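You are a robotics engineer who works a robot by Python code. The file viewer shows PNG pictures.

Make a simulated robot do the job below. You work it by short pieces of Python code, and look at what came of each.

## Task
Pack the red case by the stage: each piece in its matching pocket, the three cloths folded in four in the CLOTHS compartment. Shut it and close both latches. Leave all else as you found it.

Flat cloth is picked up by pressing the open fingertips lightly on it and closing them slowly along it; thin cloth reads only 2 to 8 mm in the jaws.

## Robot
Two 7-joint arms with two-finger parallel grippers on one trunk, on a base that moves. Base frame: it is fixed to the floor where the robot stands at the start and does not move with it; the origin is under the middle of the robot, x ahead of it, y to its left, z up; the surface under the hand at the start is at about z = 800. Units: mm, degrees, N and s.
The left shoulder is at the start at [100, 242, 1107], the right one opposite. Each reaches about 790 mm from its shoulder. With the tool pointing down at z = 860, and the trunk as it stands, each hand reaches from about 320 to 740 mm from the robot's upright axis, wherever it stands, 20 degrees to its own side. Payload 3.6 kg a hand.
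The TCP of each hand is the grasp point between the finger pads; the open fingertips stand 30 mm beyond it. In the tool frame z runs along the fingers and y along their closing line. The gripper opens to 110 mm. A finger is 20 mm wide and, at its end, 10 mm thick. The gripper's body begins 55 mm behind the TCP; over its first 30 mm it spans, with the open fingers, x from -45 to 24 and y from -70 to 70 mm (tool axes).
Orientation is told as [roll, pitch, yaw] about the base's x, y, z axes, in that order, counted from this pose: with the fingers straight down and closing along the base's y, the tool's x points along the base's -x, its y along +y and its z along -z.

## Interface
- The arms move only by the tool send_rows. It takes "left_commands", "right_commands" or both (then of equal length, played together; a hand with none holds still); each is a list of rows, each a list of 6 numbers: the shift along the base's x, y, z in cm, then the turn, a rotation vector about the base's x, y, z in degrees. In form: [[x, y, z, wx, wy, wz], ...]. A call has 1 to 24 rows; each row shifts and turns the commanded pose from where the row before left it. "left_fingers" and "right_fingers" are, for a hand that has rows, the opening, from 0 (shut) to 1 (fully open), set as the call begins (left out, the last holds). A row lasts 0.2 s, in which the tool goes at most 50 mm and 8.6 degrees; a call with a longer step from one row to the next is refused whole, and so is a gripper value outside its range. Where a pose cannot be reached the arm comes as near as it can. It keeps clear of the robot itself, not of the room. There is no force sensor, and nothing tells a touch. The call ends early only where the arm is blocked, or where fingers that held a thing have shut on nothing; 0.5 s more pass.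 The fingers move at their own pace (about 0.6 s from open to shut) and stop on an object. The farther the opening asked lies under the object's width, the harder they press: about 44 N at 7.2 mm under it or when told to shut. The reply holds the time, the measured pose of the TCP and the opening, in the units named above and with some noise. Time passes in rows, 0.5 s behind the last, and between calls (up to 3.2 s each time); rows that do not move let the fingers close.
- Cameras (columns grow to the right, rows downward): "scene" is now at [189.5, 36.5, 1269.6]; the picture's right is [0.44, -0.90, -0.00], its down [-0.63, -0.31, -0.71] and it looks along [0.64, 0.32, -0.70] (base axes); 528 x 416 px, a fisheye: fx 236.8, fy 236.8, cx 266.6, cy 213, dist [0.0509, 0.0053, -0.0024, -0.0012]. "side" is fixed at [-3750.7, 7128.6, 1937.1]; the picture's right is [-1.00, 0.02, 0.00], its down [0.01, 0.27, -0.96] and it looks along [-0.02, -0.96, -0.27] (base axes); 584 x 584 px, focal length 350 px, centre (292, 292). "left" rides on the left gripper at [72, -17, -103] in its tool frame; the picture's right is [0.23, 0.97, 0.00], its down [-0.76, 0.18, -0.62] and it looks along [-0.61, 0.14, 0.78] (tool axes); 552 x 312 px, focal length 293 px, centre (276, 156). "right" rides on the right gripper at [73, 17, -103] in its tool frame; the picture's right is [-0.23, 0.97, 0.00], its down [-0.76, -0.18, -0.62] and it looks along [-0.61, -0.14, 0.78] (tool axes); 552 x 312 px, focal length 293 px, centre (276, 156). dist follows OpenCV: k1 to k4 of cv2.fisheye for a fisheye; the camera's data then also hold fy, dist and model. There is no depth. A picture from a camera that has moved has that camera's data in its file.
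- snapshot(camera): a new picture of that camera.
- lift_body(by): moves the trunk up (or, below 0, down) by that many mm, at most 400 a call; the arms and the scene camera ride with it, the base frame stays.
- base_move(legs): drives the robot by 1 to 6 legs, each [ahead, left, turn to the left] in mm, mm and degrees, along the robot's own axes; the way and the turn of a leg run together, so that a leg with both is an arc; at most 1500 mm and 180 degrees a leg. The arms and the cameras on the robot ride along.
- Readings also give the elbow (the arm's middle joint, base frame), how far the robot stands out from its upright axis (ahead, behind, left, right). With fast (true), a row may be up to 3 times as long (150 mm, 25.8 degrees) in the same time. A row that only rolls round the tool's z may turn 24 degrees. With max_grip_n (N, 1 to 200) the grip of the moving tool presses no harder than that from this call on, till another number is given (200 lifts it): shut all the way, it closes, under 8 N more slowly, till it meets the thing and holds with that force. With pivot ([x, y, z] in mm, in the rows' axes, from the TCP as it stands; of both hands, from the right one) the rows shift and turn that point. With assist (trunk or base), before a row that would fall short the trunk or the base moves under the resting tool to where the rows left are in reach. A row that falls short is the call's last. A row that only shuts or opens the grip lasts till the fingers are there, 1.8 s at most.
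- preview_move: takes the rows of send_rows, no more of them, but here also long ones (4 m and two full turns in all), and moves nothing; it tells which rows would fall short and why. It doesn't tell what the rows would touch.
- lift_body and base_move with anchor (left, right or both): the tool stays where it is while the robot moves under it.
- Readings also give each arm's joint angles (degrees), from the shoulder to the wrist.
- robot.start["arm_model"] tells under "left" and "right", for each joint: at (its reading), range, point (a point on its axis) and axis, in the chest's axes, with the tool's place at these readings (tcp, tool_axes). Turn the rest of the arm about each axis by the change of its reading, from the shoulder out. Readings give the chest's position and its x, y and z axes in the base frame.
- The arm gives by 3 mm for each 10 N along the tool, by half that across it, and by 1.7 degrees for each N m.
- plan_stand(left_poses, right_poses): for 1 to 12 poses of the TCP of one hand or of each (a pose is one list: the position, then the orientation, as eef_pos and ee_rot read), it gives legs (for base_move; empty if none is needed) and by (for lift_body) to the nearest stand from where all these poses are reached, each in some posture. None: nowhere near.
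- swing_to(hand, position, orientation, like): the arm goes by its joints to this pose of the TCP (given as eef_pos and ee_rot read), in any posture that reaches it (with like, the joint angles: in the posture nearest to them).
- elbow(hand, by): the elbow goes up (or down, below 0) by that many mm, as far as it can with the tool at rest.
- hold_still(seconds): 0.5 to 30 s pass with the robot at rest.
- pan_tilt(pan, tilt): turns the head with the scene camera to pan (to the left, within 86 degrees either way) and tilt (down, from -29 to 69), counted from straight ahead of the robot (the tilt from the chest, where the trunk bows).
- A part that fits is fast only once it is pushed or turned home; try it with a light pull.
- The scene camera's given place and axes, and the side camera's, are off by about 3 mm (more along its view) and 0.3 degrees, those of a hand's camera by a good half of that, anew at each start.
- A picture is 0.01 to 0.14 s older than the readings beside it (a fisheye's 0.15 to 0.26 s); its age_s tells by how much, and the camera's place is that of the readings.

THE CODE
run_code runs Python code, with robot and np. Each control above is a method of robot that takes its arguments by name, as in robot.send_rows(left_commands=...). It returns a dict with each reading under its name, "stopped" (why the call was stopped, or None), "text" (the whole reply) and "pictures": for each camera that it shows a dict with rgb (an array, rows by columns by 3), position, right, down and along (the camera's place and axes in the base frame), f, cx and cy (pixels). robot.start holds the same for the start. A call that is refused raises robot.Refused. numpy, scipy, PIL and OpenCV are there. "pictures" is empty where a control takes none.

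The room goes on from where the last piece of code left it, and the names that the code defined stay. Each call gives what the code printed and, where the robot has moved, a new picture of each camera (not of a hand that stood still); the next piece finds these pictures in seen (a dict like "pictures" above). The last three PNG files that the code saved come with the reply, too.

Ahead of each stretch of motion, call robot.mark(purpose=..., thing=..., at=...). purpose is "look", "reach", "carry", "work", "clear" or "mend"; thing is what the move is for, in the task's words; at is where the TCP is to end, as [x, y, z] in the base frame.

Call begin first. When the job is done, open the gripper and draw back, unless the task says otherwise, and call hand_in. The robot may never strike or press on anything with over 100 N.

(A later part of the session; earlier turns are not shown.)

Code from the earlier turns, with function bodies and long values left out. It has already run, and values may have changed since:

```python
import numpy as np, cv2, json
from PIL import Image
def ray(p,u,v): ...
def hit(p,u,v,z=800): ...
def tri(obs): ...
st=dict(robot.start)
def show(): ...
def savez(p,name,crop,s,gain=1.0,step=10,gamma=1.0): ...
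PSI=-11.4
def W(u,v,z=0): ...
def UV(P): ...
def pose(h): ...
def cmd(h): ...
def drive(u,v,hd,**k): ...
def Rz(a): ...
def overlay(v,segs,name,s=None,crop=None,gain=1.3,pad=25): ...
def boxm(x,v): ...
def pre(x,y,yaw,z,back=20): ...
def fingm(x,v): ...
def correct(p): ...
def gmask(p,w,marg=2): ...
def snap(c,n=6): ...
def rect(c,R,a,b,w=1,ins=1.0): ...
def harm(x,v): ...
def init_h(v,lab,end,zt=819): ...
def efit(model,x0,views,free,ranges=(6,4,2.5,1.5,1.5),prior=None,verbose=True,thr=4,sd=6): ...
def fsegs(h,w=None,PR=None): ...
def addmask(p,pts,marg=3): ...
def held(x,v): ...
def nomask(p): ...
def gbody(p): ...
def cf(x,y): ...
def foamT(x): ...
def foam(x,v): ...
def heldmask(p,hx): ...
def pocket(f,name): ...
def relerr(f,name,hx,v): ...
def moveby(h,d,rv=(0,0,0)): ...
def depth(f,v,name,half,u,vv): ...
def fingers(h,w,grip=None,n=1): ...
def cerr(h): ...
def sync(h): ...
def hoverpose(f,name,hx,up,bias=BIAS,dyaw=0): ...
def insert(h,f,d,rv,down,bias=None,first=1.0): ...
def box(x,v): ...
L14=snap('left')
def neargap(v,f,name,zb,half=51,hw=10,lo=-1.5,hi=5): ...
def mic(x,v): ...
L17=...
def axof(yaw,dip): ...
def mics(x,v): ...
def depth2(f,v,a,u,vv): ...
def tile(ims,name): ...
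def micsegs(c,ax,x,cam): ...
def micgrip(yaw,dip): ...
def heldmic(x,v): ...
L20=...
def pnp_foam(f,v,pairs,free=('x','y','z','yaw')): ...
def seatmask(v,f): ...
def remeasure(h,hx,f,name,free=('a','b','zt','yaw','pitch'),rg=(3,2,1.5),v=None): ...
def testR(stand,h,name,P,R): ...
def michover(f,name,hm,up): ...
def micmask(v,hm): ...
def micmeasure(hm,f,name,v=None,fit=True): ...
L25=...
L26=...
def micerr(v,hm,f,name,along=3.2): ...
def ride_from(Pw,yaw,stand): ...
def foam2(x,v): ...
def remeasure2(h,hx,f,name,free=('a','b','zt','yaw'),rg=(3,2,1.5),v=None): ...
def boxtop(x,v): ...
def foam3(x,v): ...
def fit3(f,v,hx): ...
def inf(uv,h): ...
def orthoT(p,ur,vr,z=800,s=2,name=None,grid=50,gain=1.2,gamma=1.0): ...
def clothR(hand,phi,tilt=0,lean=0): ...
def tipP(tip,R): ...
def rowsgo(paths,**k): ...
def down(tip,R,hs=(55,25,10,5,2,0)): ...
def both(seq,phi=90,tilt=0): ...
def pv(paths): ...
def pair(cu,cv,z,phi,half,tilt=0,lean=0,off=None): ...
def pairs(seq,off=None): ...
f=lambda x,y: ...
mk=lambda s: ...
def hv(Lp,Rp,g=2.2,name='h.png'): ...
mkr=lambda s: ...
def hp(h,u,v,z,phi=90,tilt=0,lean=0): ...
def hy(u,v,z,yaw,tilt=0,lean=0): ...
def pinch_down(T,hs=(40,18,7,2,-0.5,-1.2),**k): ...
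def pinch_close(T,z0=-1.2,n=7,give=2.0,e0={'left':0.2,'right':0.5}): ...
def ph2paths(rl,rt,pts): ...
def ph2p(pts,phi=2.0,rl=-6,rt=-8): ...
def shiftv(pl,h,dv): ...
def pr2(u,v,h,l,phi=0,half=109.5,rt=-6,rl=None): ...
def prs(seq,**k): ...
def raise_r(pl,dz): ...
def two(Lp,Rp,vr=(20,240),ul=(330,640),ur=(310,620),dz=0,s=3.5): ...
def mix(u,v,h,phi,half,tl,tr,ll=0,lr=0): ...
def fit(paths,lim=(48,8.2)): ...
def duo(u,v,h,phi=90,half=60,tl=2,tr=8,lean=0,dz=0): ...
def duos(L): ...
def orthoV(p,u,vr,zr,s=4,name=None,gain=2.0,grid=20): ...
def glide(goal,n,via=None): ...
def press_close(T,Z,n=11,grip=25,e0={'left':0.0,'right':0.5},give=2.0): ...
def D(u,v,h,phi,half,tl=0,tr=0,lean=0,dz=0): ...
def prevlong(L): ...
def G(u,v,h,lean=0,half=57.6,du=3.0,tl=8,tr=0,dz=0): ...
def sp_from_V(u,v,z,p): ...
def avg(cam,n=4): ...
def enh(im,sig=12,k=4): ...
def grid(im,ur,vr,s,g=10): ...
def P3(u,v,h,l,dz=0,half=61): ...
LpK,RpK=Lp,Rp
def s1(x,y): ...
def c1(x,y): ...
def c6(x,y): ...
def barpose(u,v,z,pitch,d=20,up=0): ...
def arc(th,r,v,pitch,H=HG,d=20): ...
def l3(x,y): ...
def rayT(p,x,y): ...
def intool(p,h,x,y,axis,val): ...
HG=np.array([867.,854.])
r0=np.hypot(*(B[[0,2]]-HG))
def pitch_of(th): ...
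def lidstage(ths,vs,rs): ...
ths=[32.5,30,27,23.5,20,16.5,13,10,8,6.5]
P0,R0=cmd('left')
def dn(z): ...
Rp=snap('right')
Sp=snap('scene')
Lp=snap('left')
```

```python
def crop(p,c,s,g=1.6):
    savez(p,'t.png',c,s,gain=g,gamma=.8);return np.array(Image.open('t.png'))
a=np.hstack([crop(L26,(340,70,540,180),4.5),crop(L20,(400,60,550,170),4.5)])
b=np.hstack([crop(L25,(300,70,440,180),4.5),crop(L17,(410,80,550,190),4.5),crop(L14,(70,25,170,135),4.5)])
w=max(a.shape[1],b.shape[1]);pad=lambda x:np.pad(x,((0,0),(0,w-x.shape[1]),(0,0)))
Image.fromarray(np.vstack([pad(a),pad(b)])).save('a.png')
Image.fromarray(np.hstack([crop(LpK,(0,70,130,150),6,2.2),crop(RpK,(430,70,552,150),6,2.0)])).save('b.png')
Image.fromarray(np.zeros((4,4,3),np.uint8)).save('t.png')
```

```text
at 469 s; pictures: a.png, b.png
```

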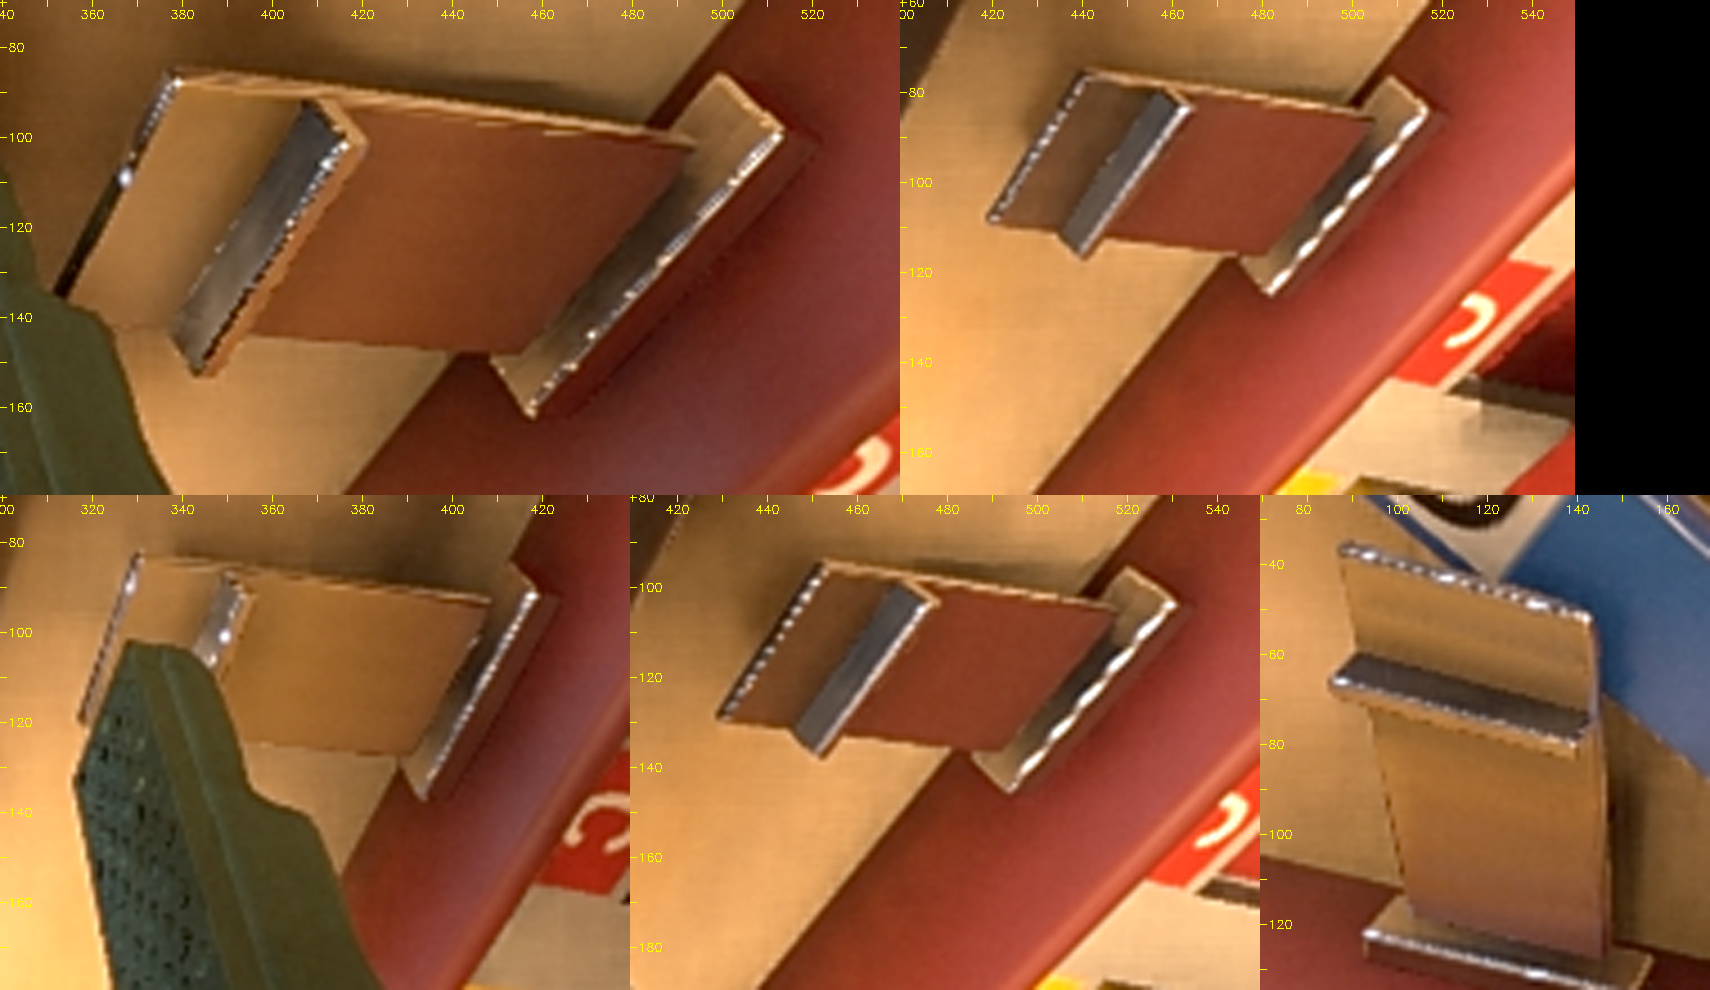

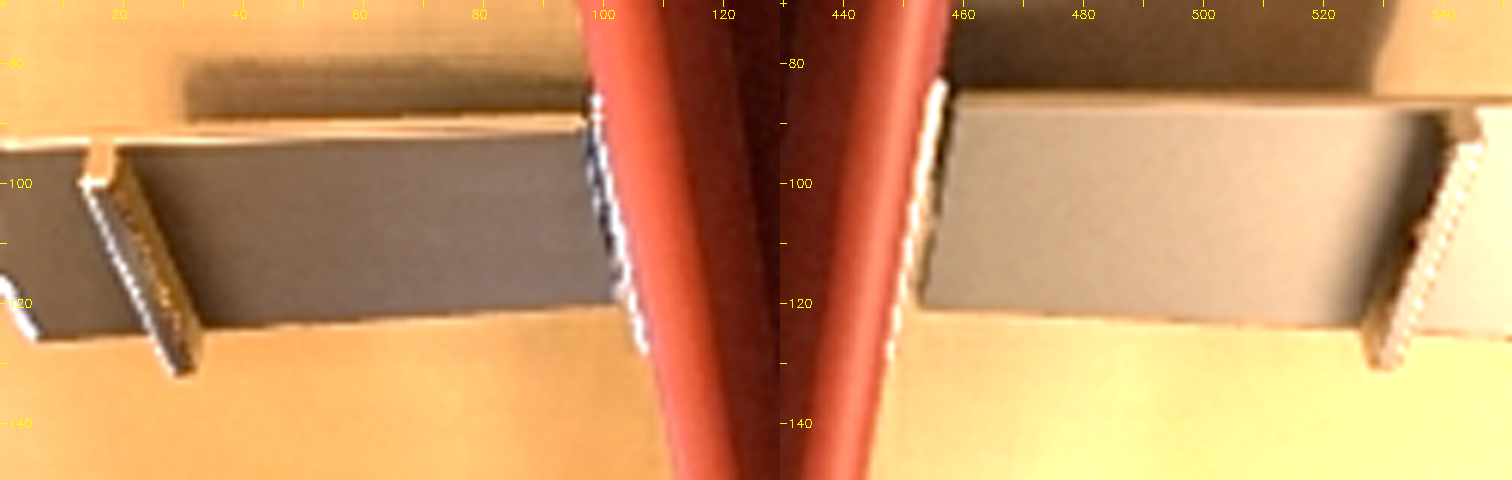

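```python
f26=lambda x,y:(340+x/4.5-.5,70+y/4.5-.5);f20=lambda x,y:(400+(x-900)/4.5-.5,60+y/4.5-.5)
f25=lambda x,y:(300+x/4.5-.5,70+(y-495)/4.5-.5);f17=lambda x,y:(410+(x-630)/4.5-.5,80+(y-495)/4.5-.5)
pts={'tip left':((180,80),(1090,78),(140,560),(824,567)),'root left':((695,145),(1372,118),(489,600),(1112,610)),'root right':((518,352),(1266,255),(408,756),(1002,750)),
'hook top left':((355,143),(1187,108),(245,596),(930,602)),'mount top left':((779,133),(1425,112),(535,596),(1172,604)),'mount bottom left':((720,74),(1390,78),(512,563),(1128,568)),'mount top right':((532,412),(1271,292),(425,797),(1011,790))}
for nm,(a,b,c,d) in pts.items():
    P,e=tri([(L26,*f26(*a)),(L20,*f20(*b)),(L25,*f25(*c)),(L17,*f17(*d))]);print(nm,UV(P).round(1),np.abs(e).max().round(1))
fl=lambda x,y:(x/6-.5,70+y/6-.5);fr=lambda x,y:(430+(x-780)/6-.5,70+y/6-.5)
for nm,a,b in (('root left',(585,130),(922,308)),('root right',(615,304),(958,102)),('hook top left',(96,182),(1384,367)),('hook top right',(186,372),(1466,148))):
    P,e=tri([(LpK,*fl(*a)),(RpK,*fr(*b))]);print('R',nm,UV(P).round(1),np.abs(e).max().round(1))
print('R tip right',UV(hit(LpK,*fl(38,340),828)).round(1))
f14=lambda x,y:(70+(x-1260)/4.5-.5,25+(y-495)/4.5-.5)
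for nm,a in (('tip r',(1342,552)),('tip l',(1592,620)),('root r',(1415,915)),('root l',(1608,957))): print('L14',nm,UV(hit(L14,*f14(*a),830)).round(1))
```

```text
tip left [513.7 686.2 822.2] 3.4
root left [574.6 686.  813.2] 6.2
root right [573.3 656.4 815. ] 3.7
hook top left [529.6 686.3 827.9] 5.1
mount top left [578.8 690.4 817.5] 5.9
mount bottom left [580.1 690.4 804.4] 5.0
mount top right [578.5 649.8 817.3] 3.8
R root left [562.5 349.1 819.5] 5.3
R root right [561.6 319.9 819.5] 7.0
R hook top left [517.5 350.8 834.4] 8.0
R hook top right [517.5 322.  835. ] 9.4
R tip right [494.9 318.7 828. ]
L14 tip r [497.6 321.  830. ]
L14 tip l [498.1 350.4 830. ]
L14 root r [549.5 325.2 830. ]
L14 root l [549.6 352.4 830. ]
at 469 s; pictures: none, as the robot has not moved
```

```python
robot.mark(purpose='reach',thing='right latch',at=W(455,335,850).tolist())
rowsgo({'left':[dn(18.5)]},left_fingers=22/110)
hL=pose('left');print(UV(hL[0]))
drive(-48,432,0,anchor='left')
show();print(UV(st['left_eef_pos']),UV(st['right_eef_pos']))
Lp=snap('left');savez(Lp,'h.png',(130,0,450,230),4,gain=2.0,gamma=.7)
```

```text
left [539.1 506.6 881.3] err [-0.8 -1.3 -0.2] w 21.8 q [115, 37, -111, 138, 97, -92, 41] 470.0
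[539.11209762 506.55316226 881.3       ]
leg [-1.859e+02  7.120e+01 -1.000e-01] now u,v,hd [-53.1 434.1] 0.0
left [629.0, 389.1, 881.1] [15.1, -0.3, -101.5] grip 21.8 q [107.0, 19.0, -103.0, 90.0, 105.0, -88.0, 9.0]
right [381.9, 201.3, 935.1] [-0.2, 0.0, 78.6] grip 0.0 q [107.0, 49.0, -90.0, 136.0, 128.0, -109.0, 32.0]
base [33.7, 436.0, -11.4] chest [130.4, 428.2, 1113.0] t 474.8
[539.6820977  505.74998114 881.1       ] [334.57713897 272.81392574 935.1       ]
at 475 s; pictures: scene, right, left, side, h.png
```

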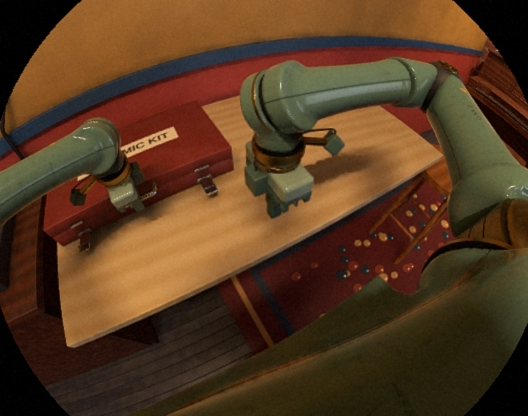

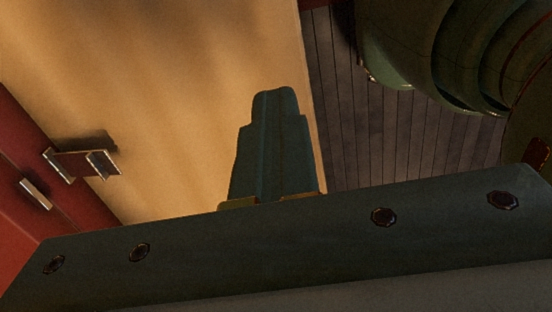

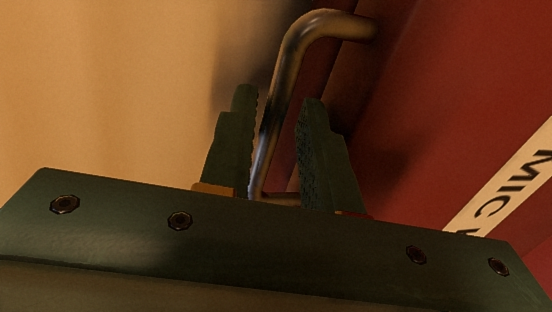

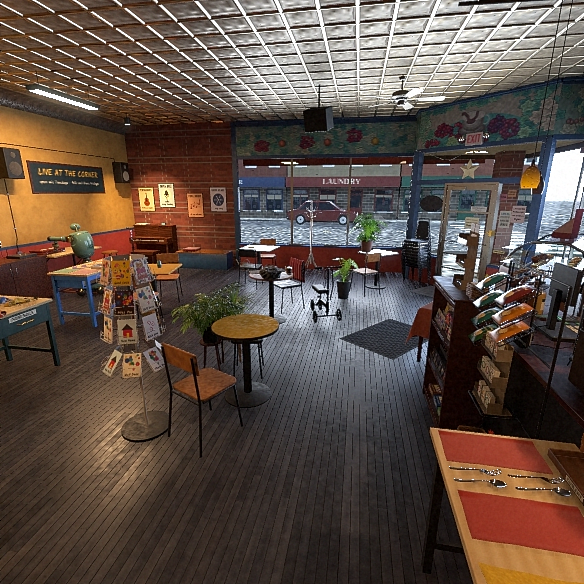

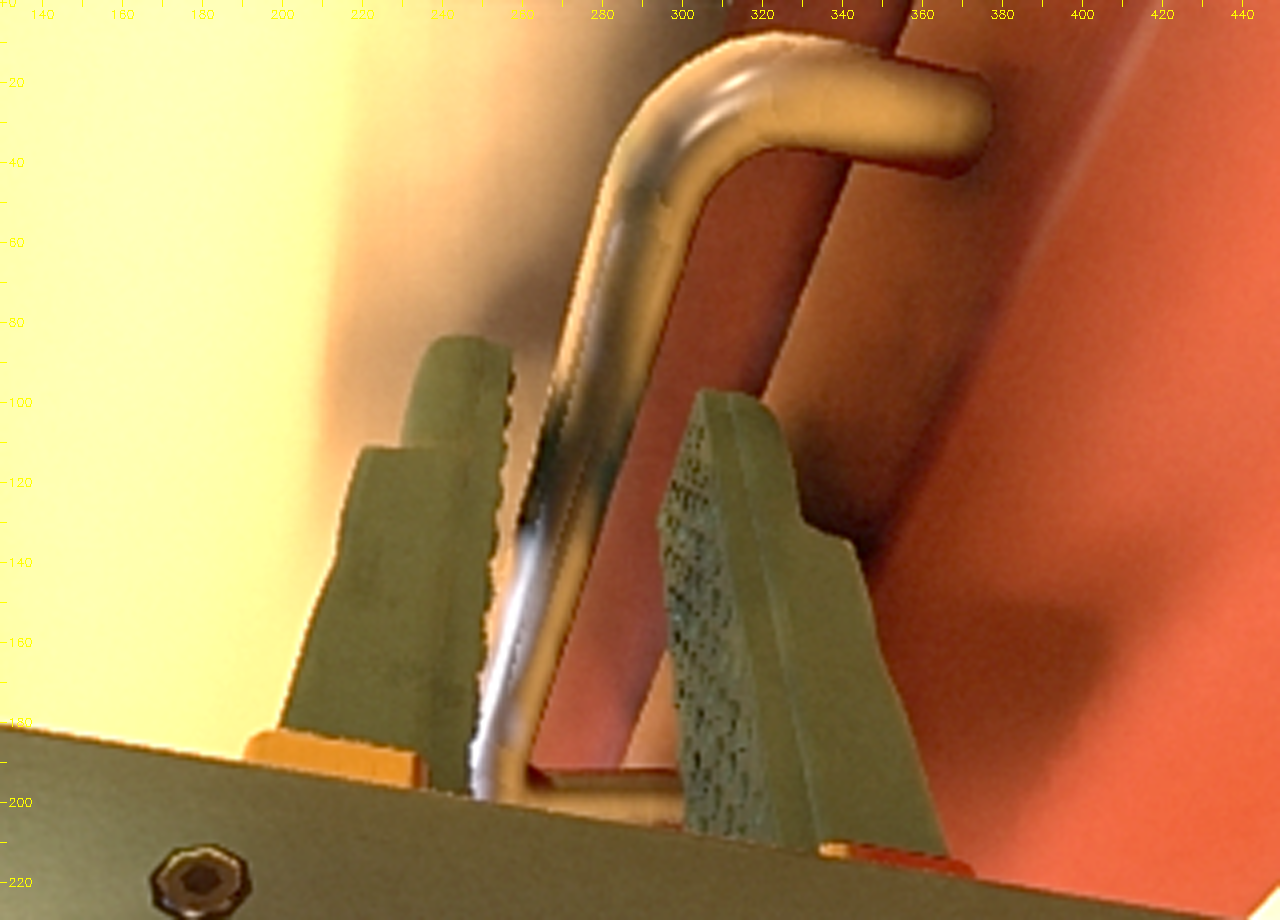

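```python
Ra1=snap('right')
def push(h,u,v,z,pitch=40): return hp(h,u,v,z,90,0,-(90-pitch))
PL,RL=cmd('left')
goal={'left':(PL+W(-3.0,0,-2.0),RL),'right':push('right',465,335,832)}
pl=glide(goal,8,via={'right':(0,0,8)})
if pv(pl):
    rowsgo(pl)
    rowsgo({'left':[pl['left'][-1]]*2},left_fingers=0,max_grip_n=25)
    Ra2=snap('right')
    Image.fromarray(np.hstack([crop(Ra1,(10,110,150,230),6,2.2),crop(Ra2,(130,0,330,160),4.5,2.0)])).save('a.png')
```

```text
every row is in reach
left [537.3 507.3 879. ] err [ 0.9  1.4 -0.1] w 21.8 q [107, 19, -103, 91, 104, -88, 10] 477.4
right [441.7 327.4 849.6] err [-0.1 -0.   0.1] w 0.0 q [86, 36, -104, 132, 51, -112, 50] 477.4
left [538.3 506.7 879.4] err [1.7 0.6 0.3] w 9.7 q [107, 19, -103, 90, 104, -88, 9] 478.6
at 479 s; pictures: scene, right, left, side, t.png, a.png
```

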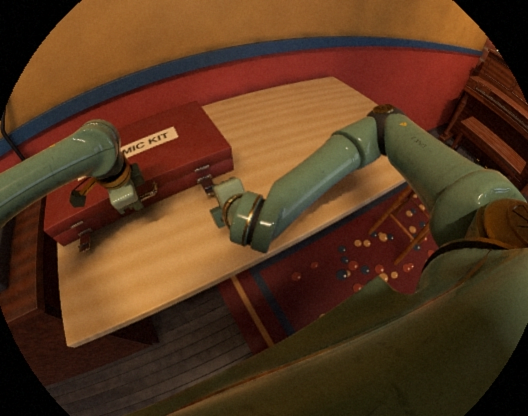

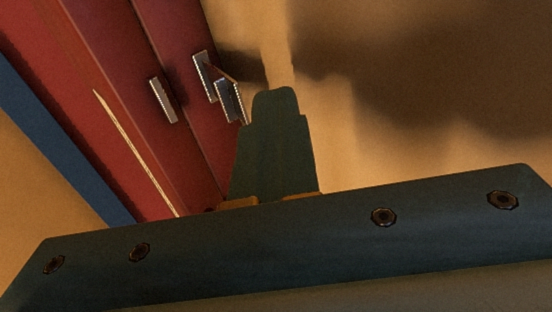

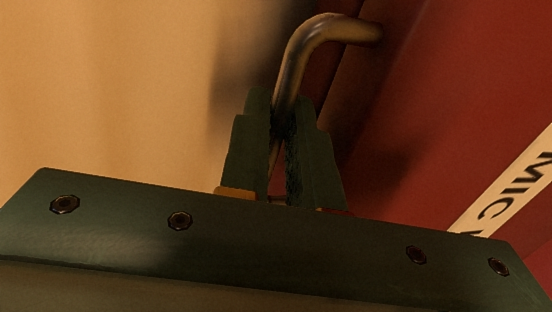

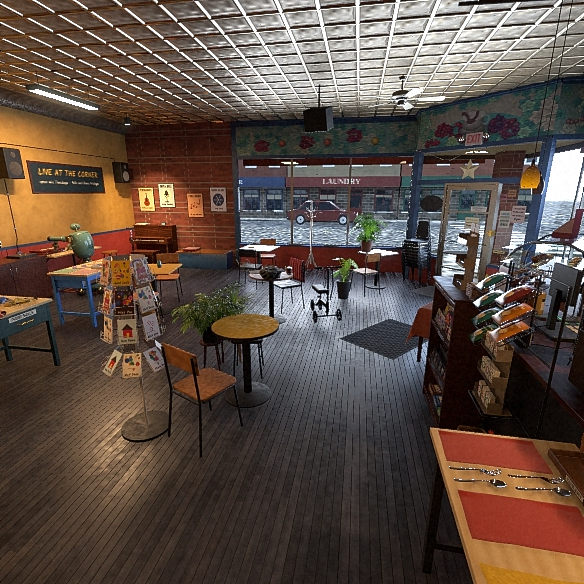

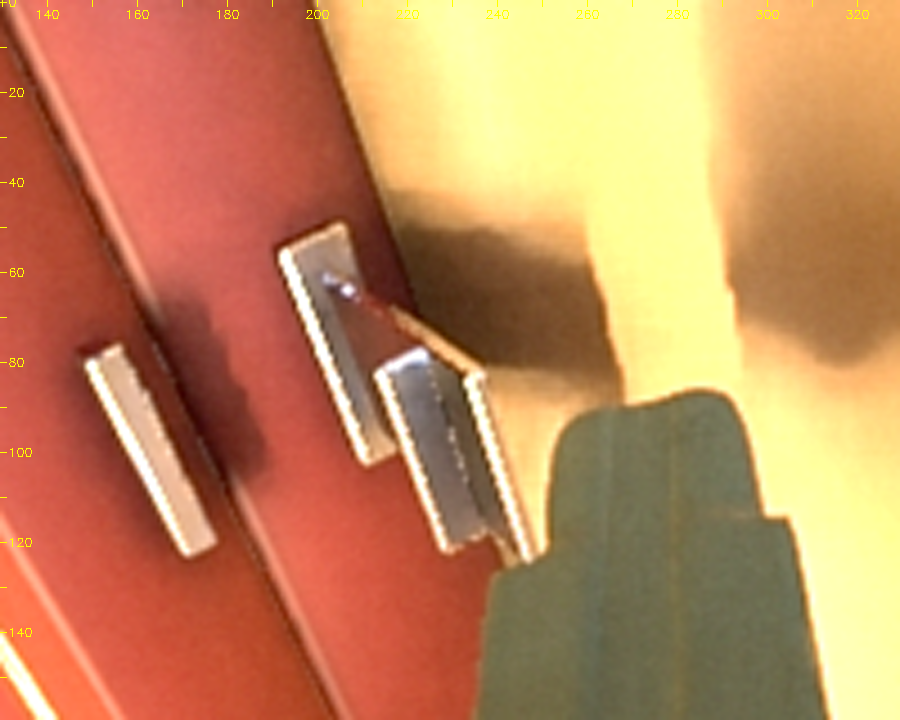

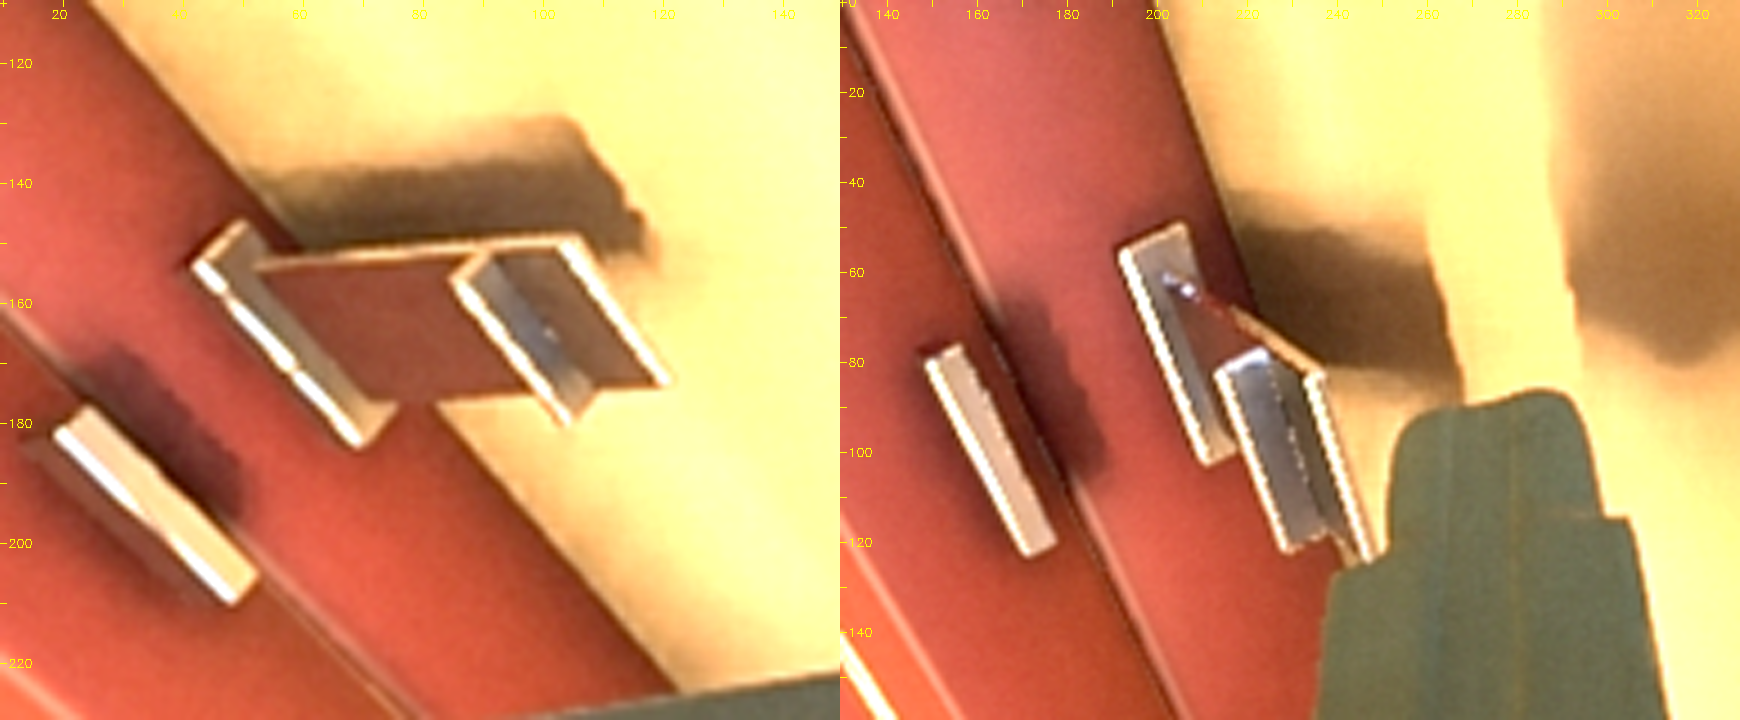

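```python
pts={'tipR':((105,149),(236,83)),'tipL':((120.5,172.5),(247.5,124)),'rootR':((52,153.5),(202,61)),'hookR':((85.5,155.5),(214,82)),'hookL':((104,179.5),(229,121.5)),'mountR':((42,153),(192.5,56)),'keepR':((19,181.5),(149,80)),'keepL':((48.5,209.5),(171.5,122.5))}
for k,(a,b) in pts.items():
    r=tri([(Ra1,*a),(Ra2,*b)])
    print(k,np.round(UV(r[0]),1),np.round(r[1],1))
import inspect
p=snap('right'); savez(p,'r_now.png',None,2) if False else None
from PIL import Image
Image.fromarray(p['rgb']).resize((1104,624),Image.BICUBIC).save('r_now.png')
s=snap('scene'); Image.fromarray(s['rgb']).resize((1056,832),Image.BICUBIC).save('s_now.png')
```

```text
tipR [505.5 321.8 826.8] [[ 0.6  0.9]
 [-0.2 -1.5]]
tipL [505.7 349.9 828.4] [[ 1.2  1.1]
 [-0.7 -2.2]]
rootR [566.5 320.9 817.4] [[ 0.7  1.1]
 [-0.2 -1.7]]
hookR [520.8 320.9 833.4] [[ 0.9  1.2]
 [-0.3 -2. ]]
hookL [521.6 350.7 833.3] [[ 1.   1. ]
 [-0.5 -1.8]]
mountR [570.9 316.1 821.3] [[ 0.7  1.1]
 [-0.2 -1.6]]
keepR [567.5 317.6 858.7] [[ 0.6  0.9]
 [-0.2 -1.2]]
keepL [567.8 353.3 858.7] [[ 0.5  0.5]
 [-0.2 -0.8]]
at 479 s; pictures: r_now.png, s_now.png
```

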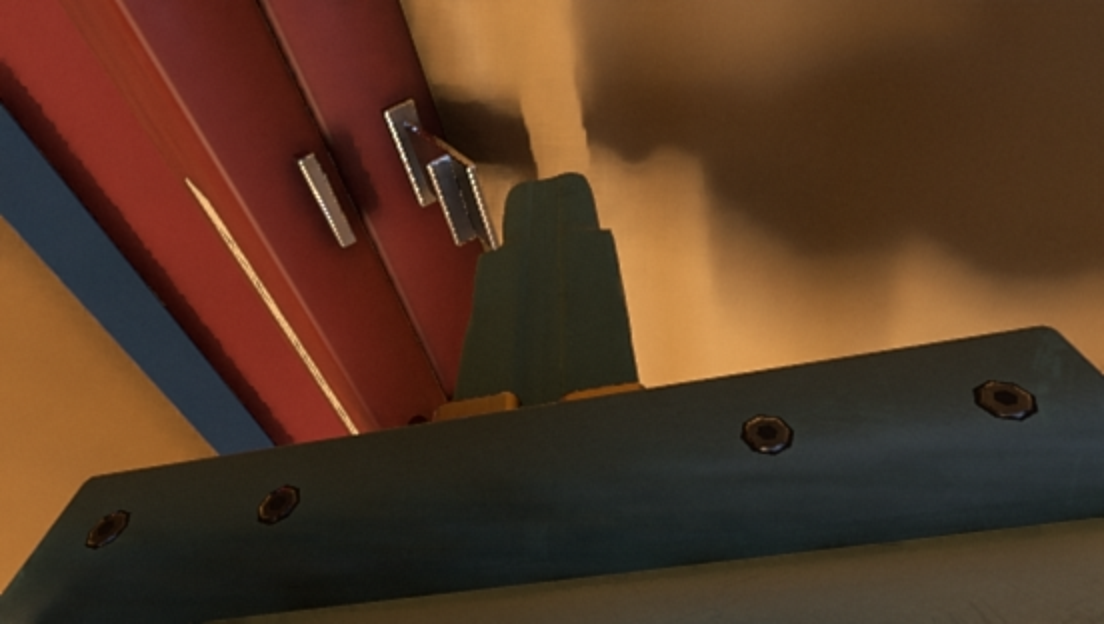

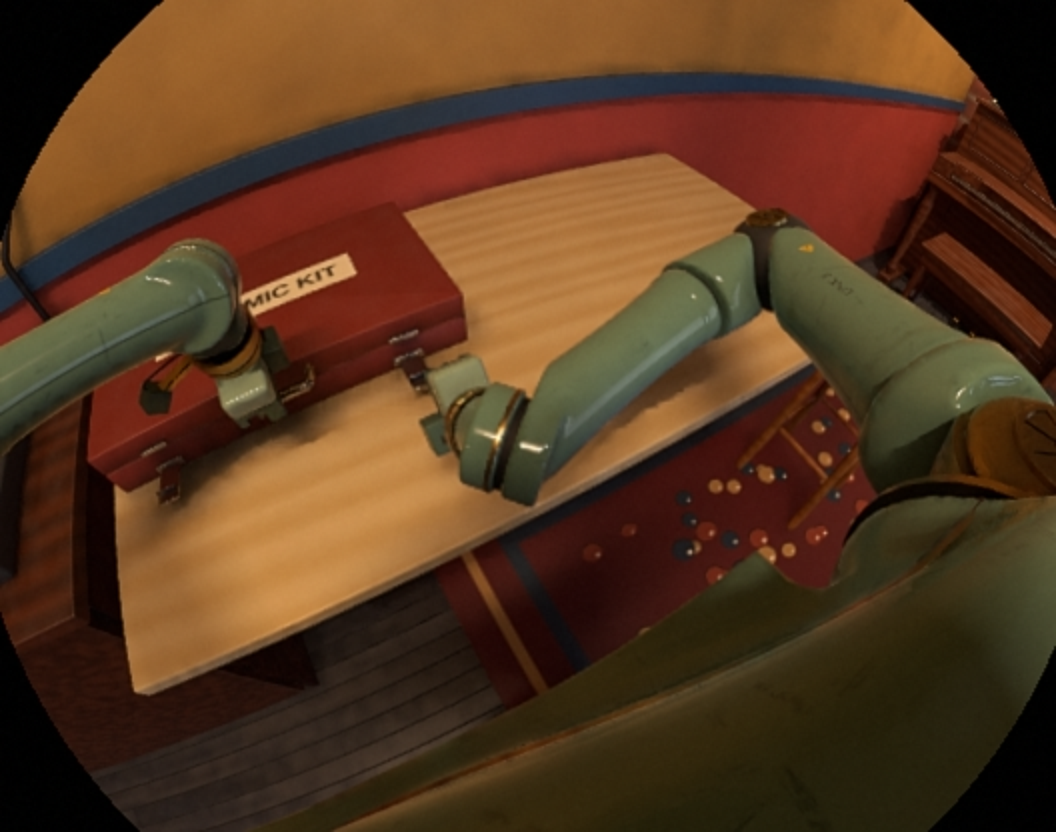

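```python
def latchC(H,th,rho=52,t=2.5):
    a=np.radians(th); return np.array([H[0]-rho*np.cos(a)-t*np.sin(a)-6.4, H[1]+rho*np.sin(a)-t*np.cos(a)-6])
HR=(567,816); vR=335.7
path=[(474,819),(487,812),(499,811),(508,813)]+[tuple(latchC(HR,t)) for t in (17,30,43,55,65,72)]
print(np.round(path,1))
rows=[push('right',u,vR,z) for u,z in path]
print(pv({'right':rows}))
robot.mark(purpose='work',thing='right latch',at=[float(x) for x in rows[-1][0]])
r=rowsgo({'right':rows})
print(Rz(-PSI)@cerr('right'), Rz(-PSI)@cerr('left'))
p=snap('right'); savez(p,'r_now.png',(120,20,340,190),5,gain=1.5,gamma=.85)
```

```text
[[474.  819. ]
 [487.  812. ]
 [499.  811. ]
 [508.  813. ]
 [510.1 822.8]
 [514.3 833.8]
 [520.9 843.6]
 [528.7 851.2]
 [536.4 856.1]
 [542.2 858.7]]
every row is in reach
True
right [519.1 328.2 875.9] err [ 0.1  0.  -0.2] w 0.0 q [93, 35, -100, 120, 53, -97, 36] 481.1
[ 0.10870451  0.05247764 -0.24394774] [1.58648578 0.9391366  0.3       ]
at 481 s; pictures: scene, right, side, r_now.png
```

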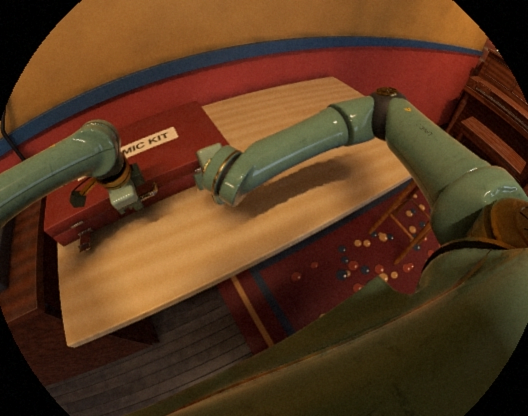

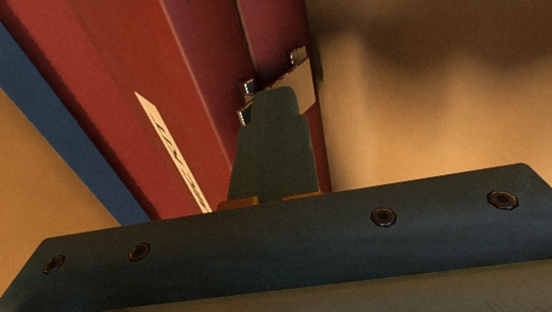

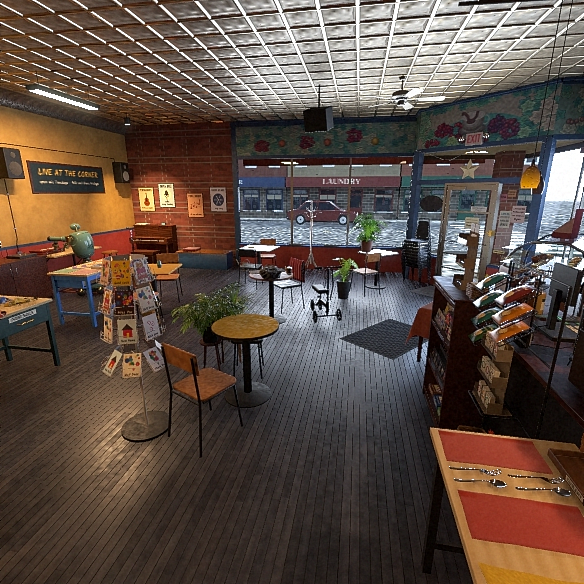

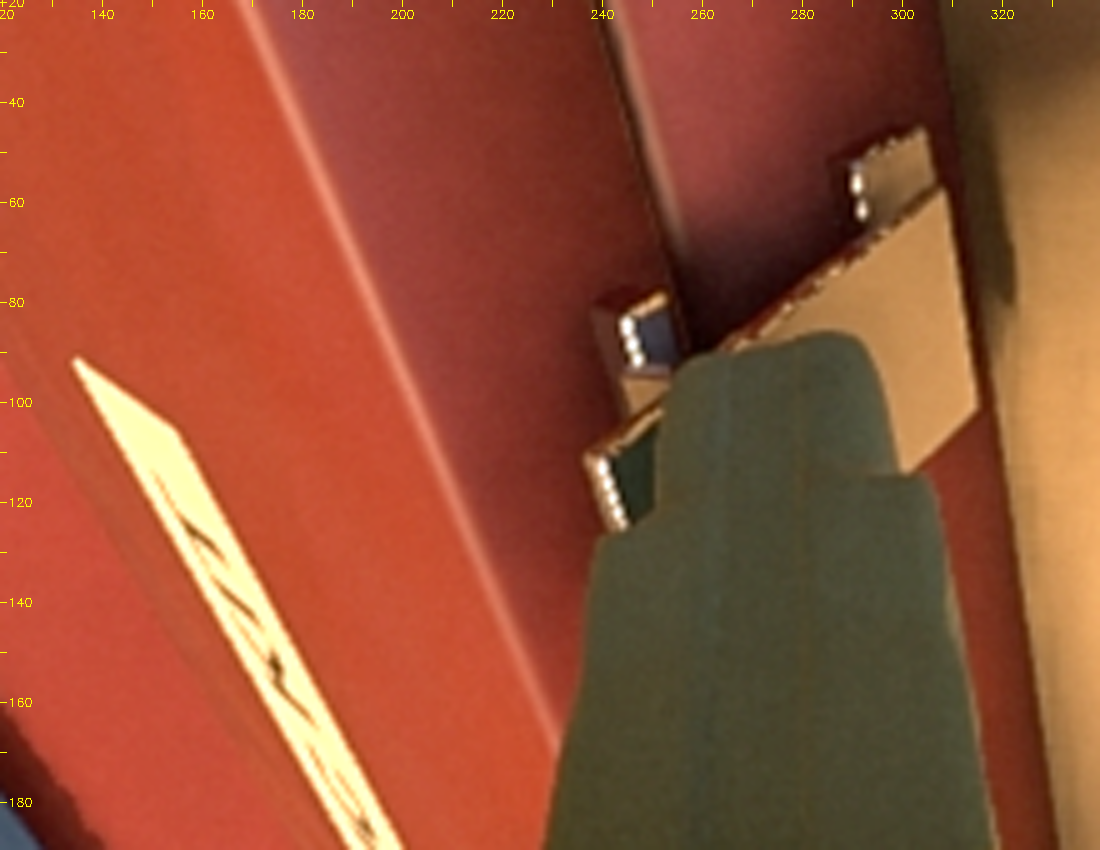

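```python
Ra3=p
for n,(x,y),v in [('tip',(237.5,111),321),('tipouter',(240,112),321),('root',(308,57),321),('keepTopFront',(245,83),317.6),('keepBotFront',(252.5,78),317.6),('keepTopBack',(238,81),317.6),('hookfront',(243,96),321),('mount top',(290,52),316),('mount bot',(304,45),316)]:
    d=ray(p,x,y); o=UV(p['position']); e=UV(p['position']+100*d)-o
    t=(v-o[1])/e[1]; print(n,(o+t*e).round(1))
print(UV(tri([(Ra1,19,181.5),(Ra2,149,80),(Ra3,245,83)])[0]))
```

```text
tip [548.5 321.  875. ]
tipouter [546.5 321.  874.9]
root [560.6 321.  814.6]
keepTopFront [564.1 317.6 858.2]
keepBotFront [565.  317.6 852.4]
keepTopBack [570.5 317.6 858.5]
hookfront [559.  321.  864.3]
mount top [567.6 316.  821.5]
mount bot [566.7 316.  810.7]
[565.7458203  317.40307709 858.71621251]
at 481 s; pictures: none, as the robot has not moved
```

```python
rows=[push('right',u,vR,z) for u,z in [(548,860),(553,860.5),(557,861)]]
robot.mark(purpose='work',thing='right latch',at=[float(x) for x in rows[-1][0]])
r=rowsgo({'right':rows})
print(Rz(-PSI)@cerr('right'), Rz(-PSI)@cerr('left'))
p=snap('right'); savez(p,'r_now.png',(180,10,360,160),6,gain=1.5,gamma=.85); Ra4=p
def onv(p,x,y,v):
    d=ray(p,x,y); o=UV(p['position']); e=UV(p['position']+100*d)-o
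    t=(v-o[1])/e[1]; return (o+t*e).round(1)
```

```text
right [528.4 327.9 877.7] err [-5.3  0.9 -0.8] w 0.0 q [93, 35, -100, 118, 53, -95, 33] 481.9
[-5.40227238 -0.20741003 -0.76155138] [1.58648578 0.9391366  0.3       ]
at 482 s; pictures: scene, right, side, r_now.png
```

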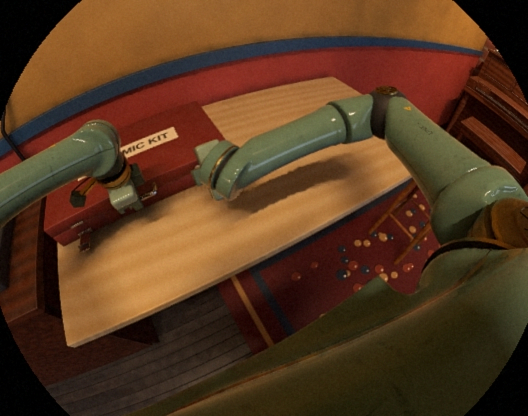

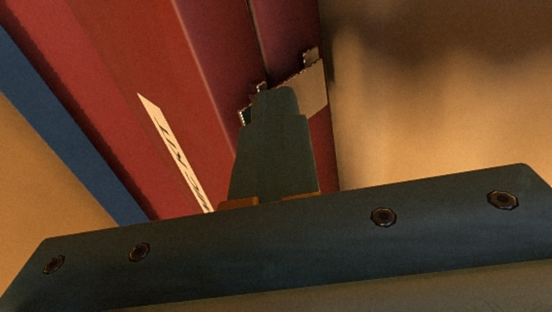

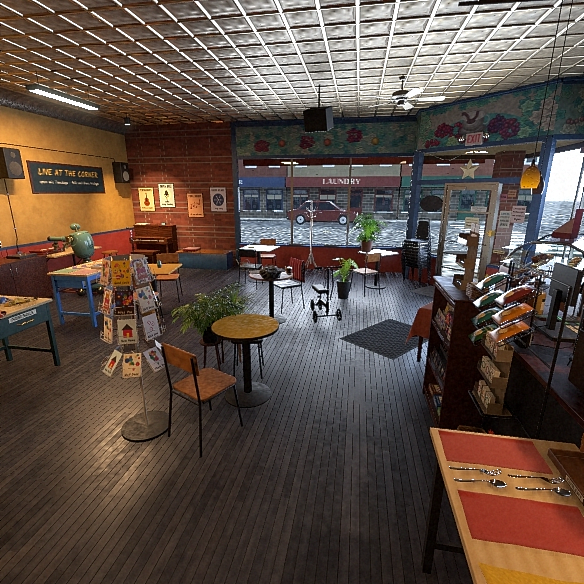

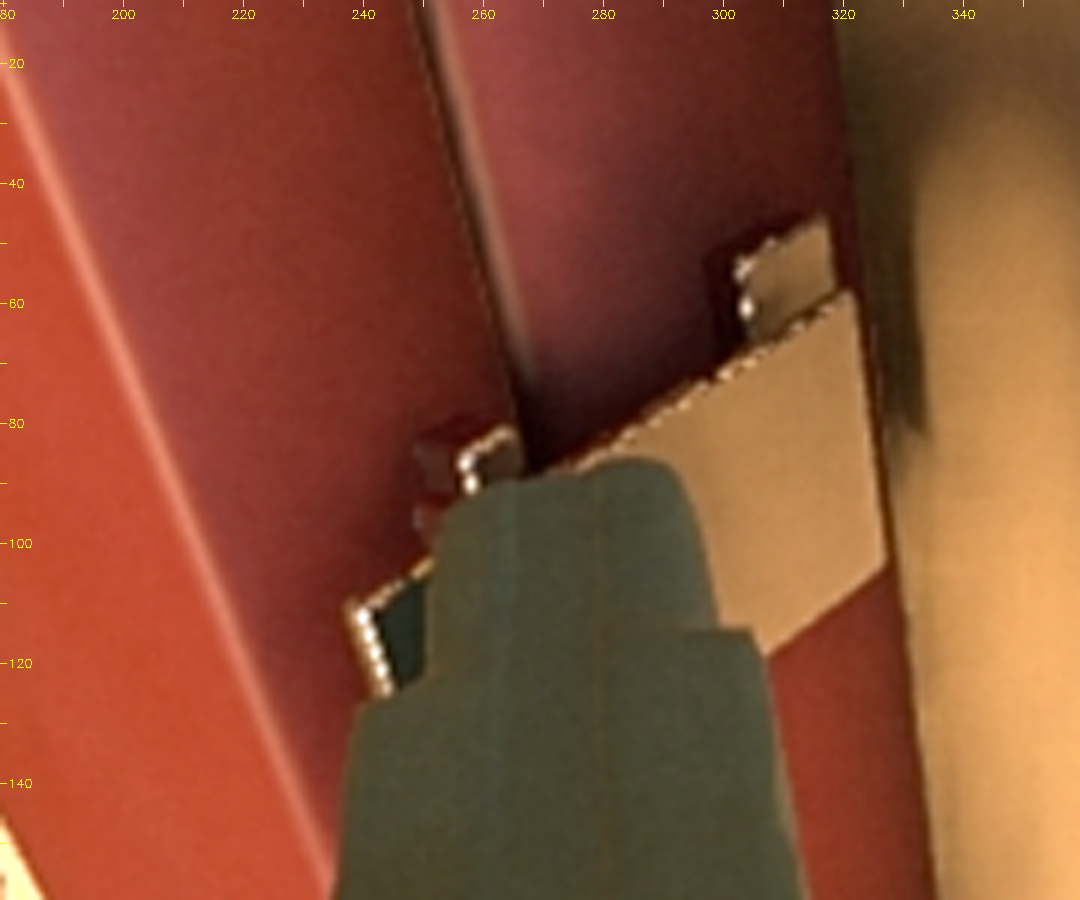

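```python
for n,(x,y),v in [('tip',(237.5,110.5),321),('tipouter',(239.8,112),321),('root',(321,58),321),('keepTopFront',(256.5,86),317.6),('keepBotFront',(264.5,80.5),317.6),('keepTopBack',(249,83.5),317.6),('hookfront',(249.5,95),321),('mount top',(303,54),316),('mount bot',(316.5,46),316)]:
    print(n,onv(Ra4,x,y,v))
a=avg('right',6)
savez(a,'r_now.png',(220,35,335,130),10,gain=2.0,gamma=.75)
```

```text
tip [558.9 321.  875.8]
tipouter [556.5 321.  876.1]
root [561.  321.  813.7]
keepTopFront [564.3 317.6 858.4]
keepBotFront [565.2 317.6 852.3]
keepTopBack [571.1 317.6 858.4]
hookfront [566.2 321.  862.9]
mount top [566.5 316.  821.8]
mount bot [566.9 316.  810.2]
at 482 s; pictures: r_now.png
```

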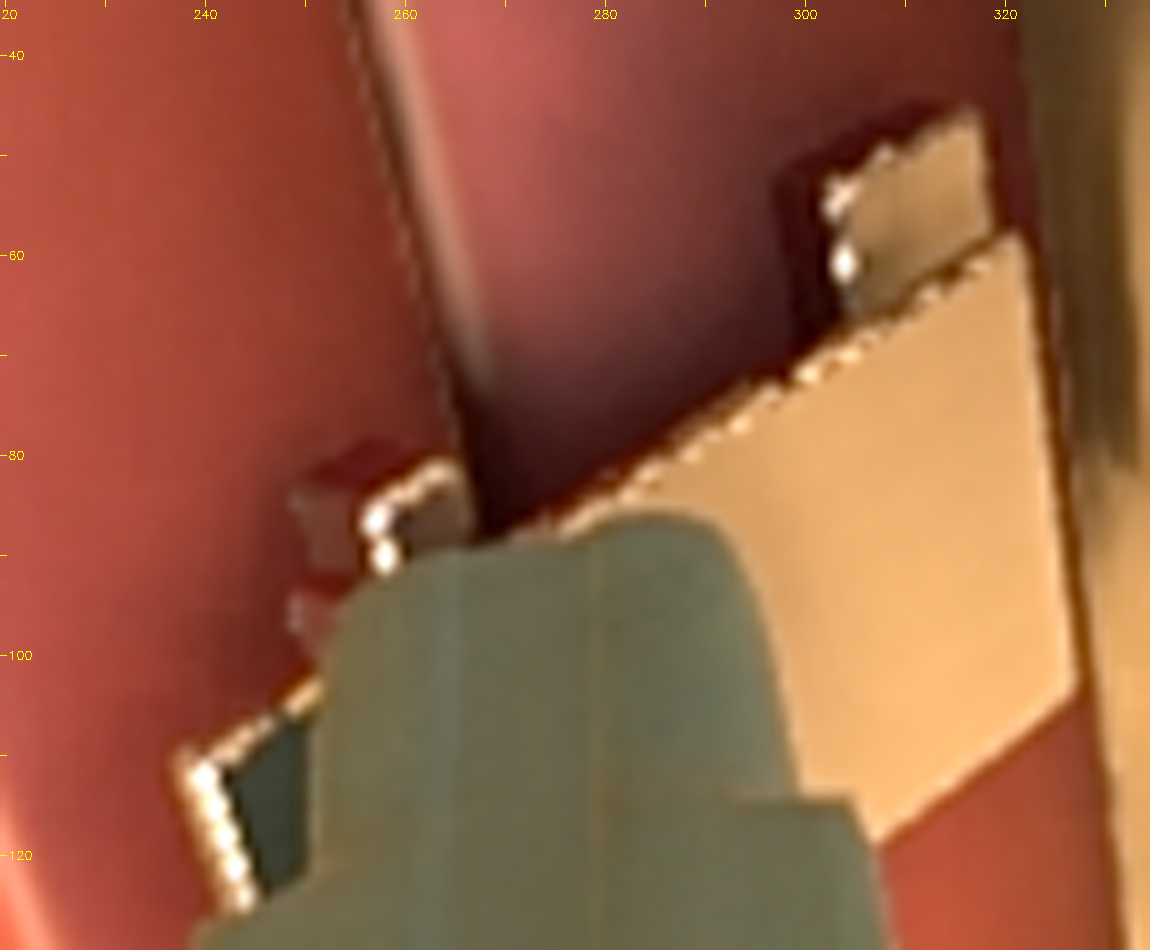

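```python
PL,RL=cmd('left'); PL0=PL.copy()
rowsR=[push('right',u,vR,z) for u,z in [(557.5,860),(559,858.7),(560.5,858)]]
rowsL=[(PL+np.array([0,0,-d]),RL) for d in (3,4,4)]
robot.mark(purpose='work',thing='right latch',at=[float(x) for x in rowsR[-1][0]])
r=rowsgo({'right':rowsR,'left':rowsL})
print(Rz(-PSI)@cerr('right'), Rz(-PSI)@cerr('left'))
Ra5=avg('right',5); savez(Ra5,'r_now.png',(220,35,335,130),10,gain=2.0,gamma=.75)
```

```text
right [529.5 327.9 877.5] err [-7.7  1.4  2. ] w 0.0 q [93, 35, -100, 117, 53, -94, 33] 482.9
left [538.2 506.7 879.4] err [1.6 0.6 4.3] w 9.7 q [107, 19, -103, 90, 104, -87, 9] 482.9
[-7.78444262 -0.18604119  2.03844862] [1.48845866 0.91937087 4.3       ]
at 483 s; pictures: scene, side, r_now.png
```

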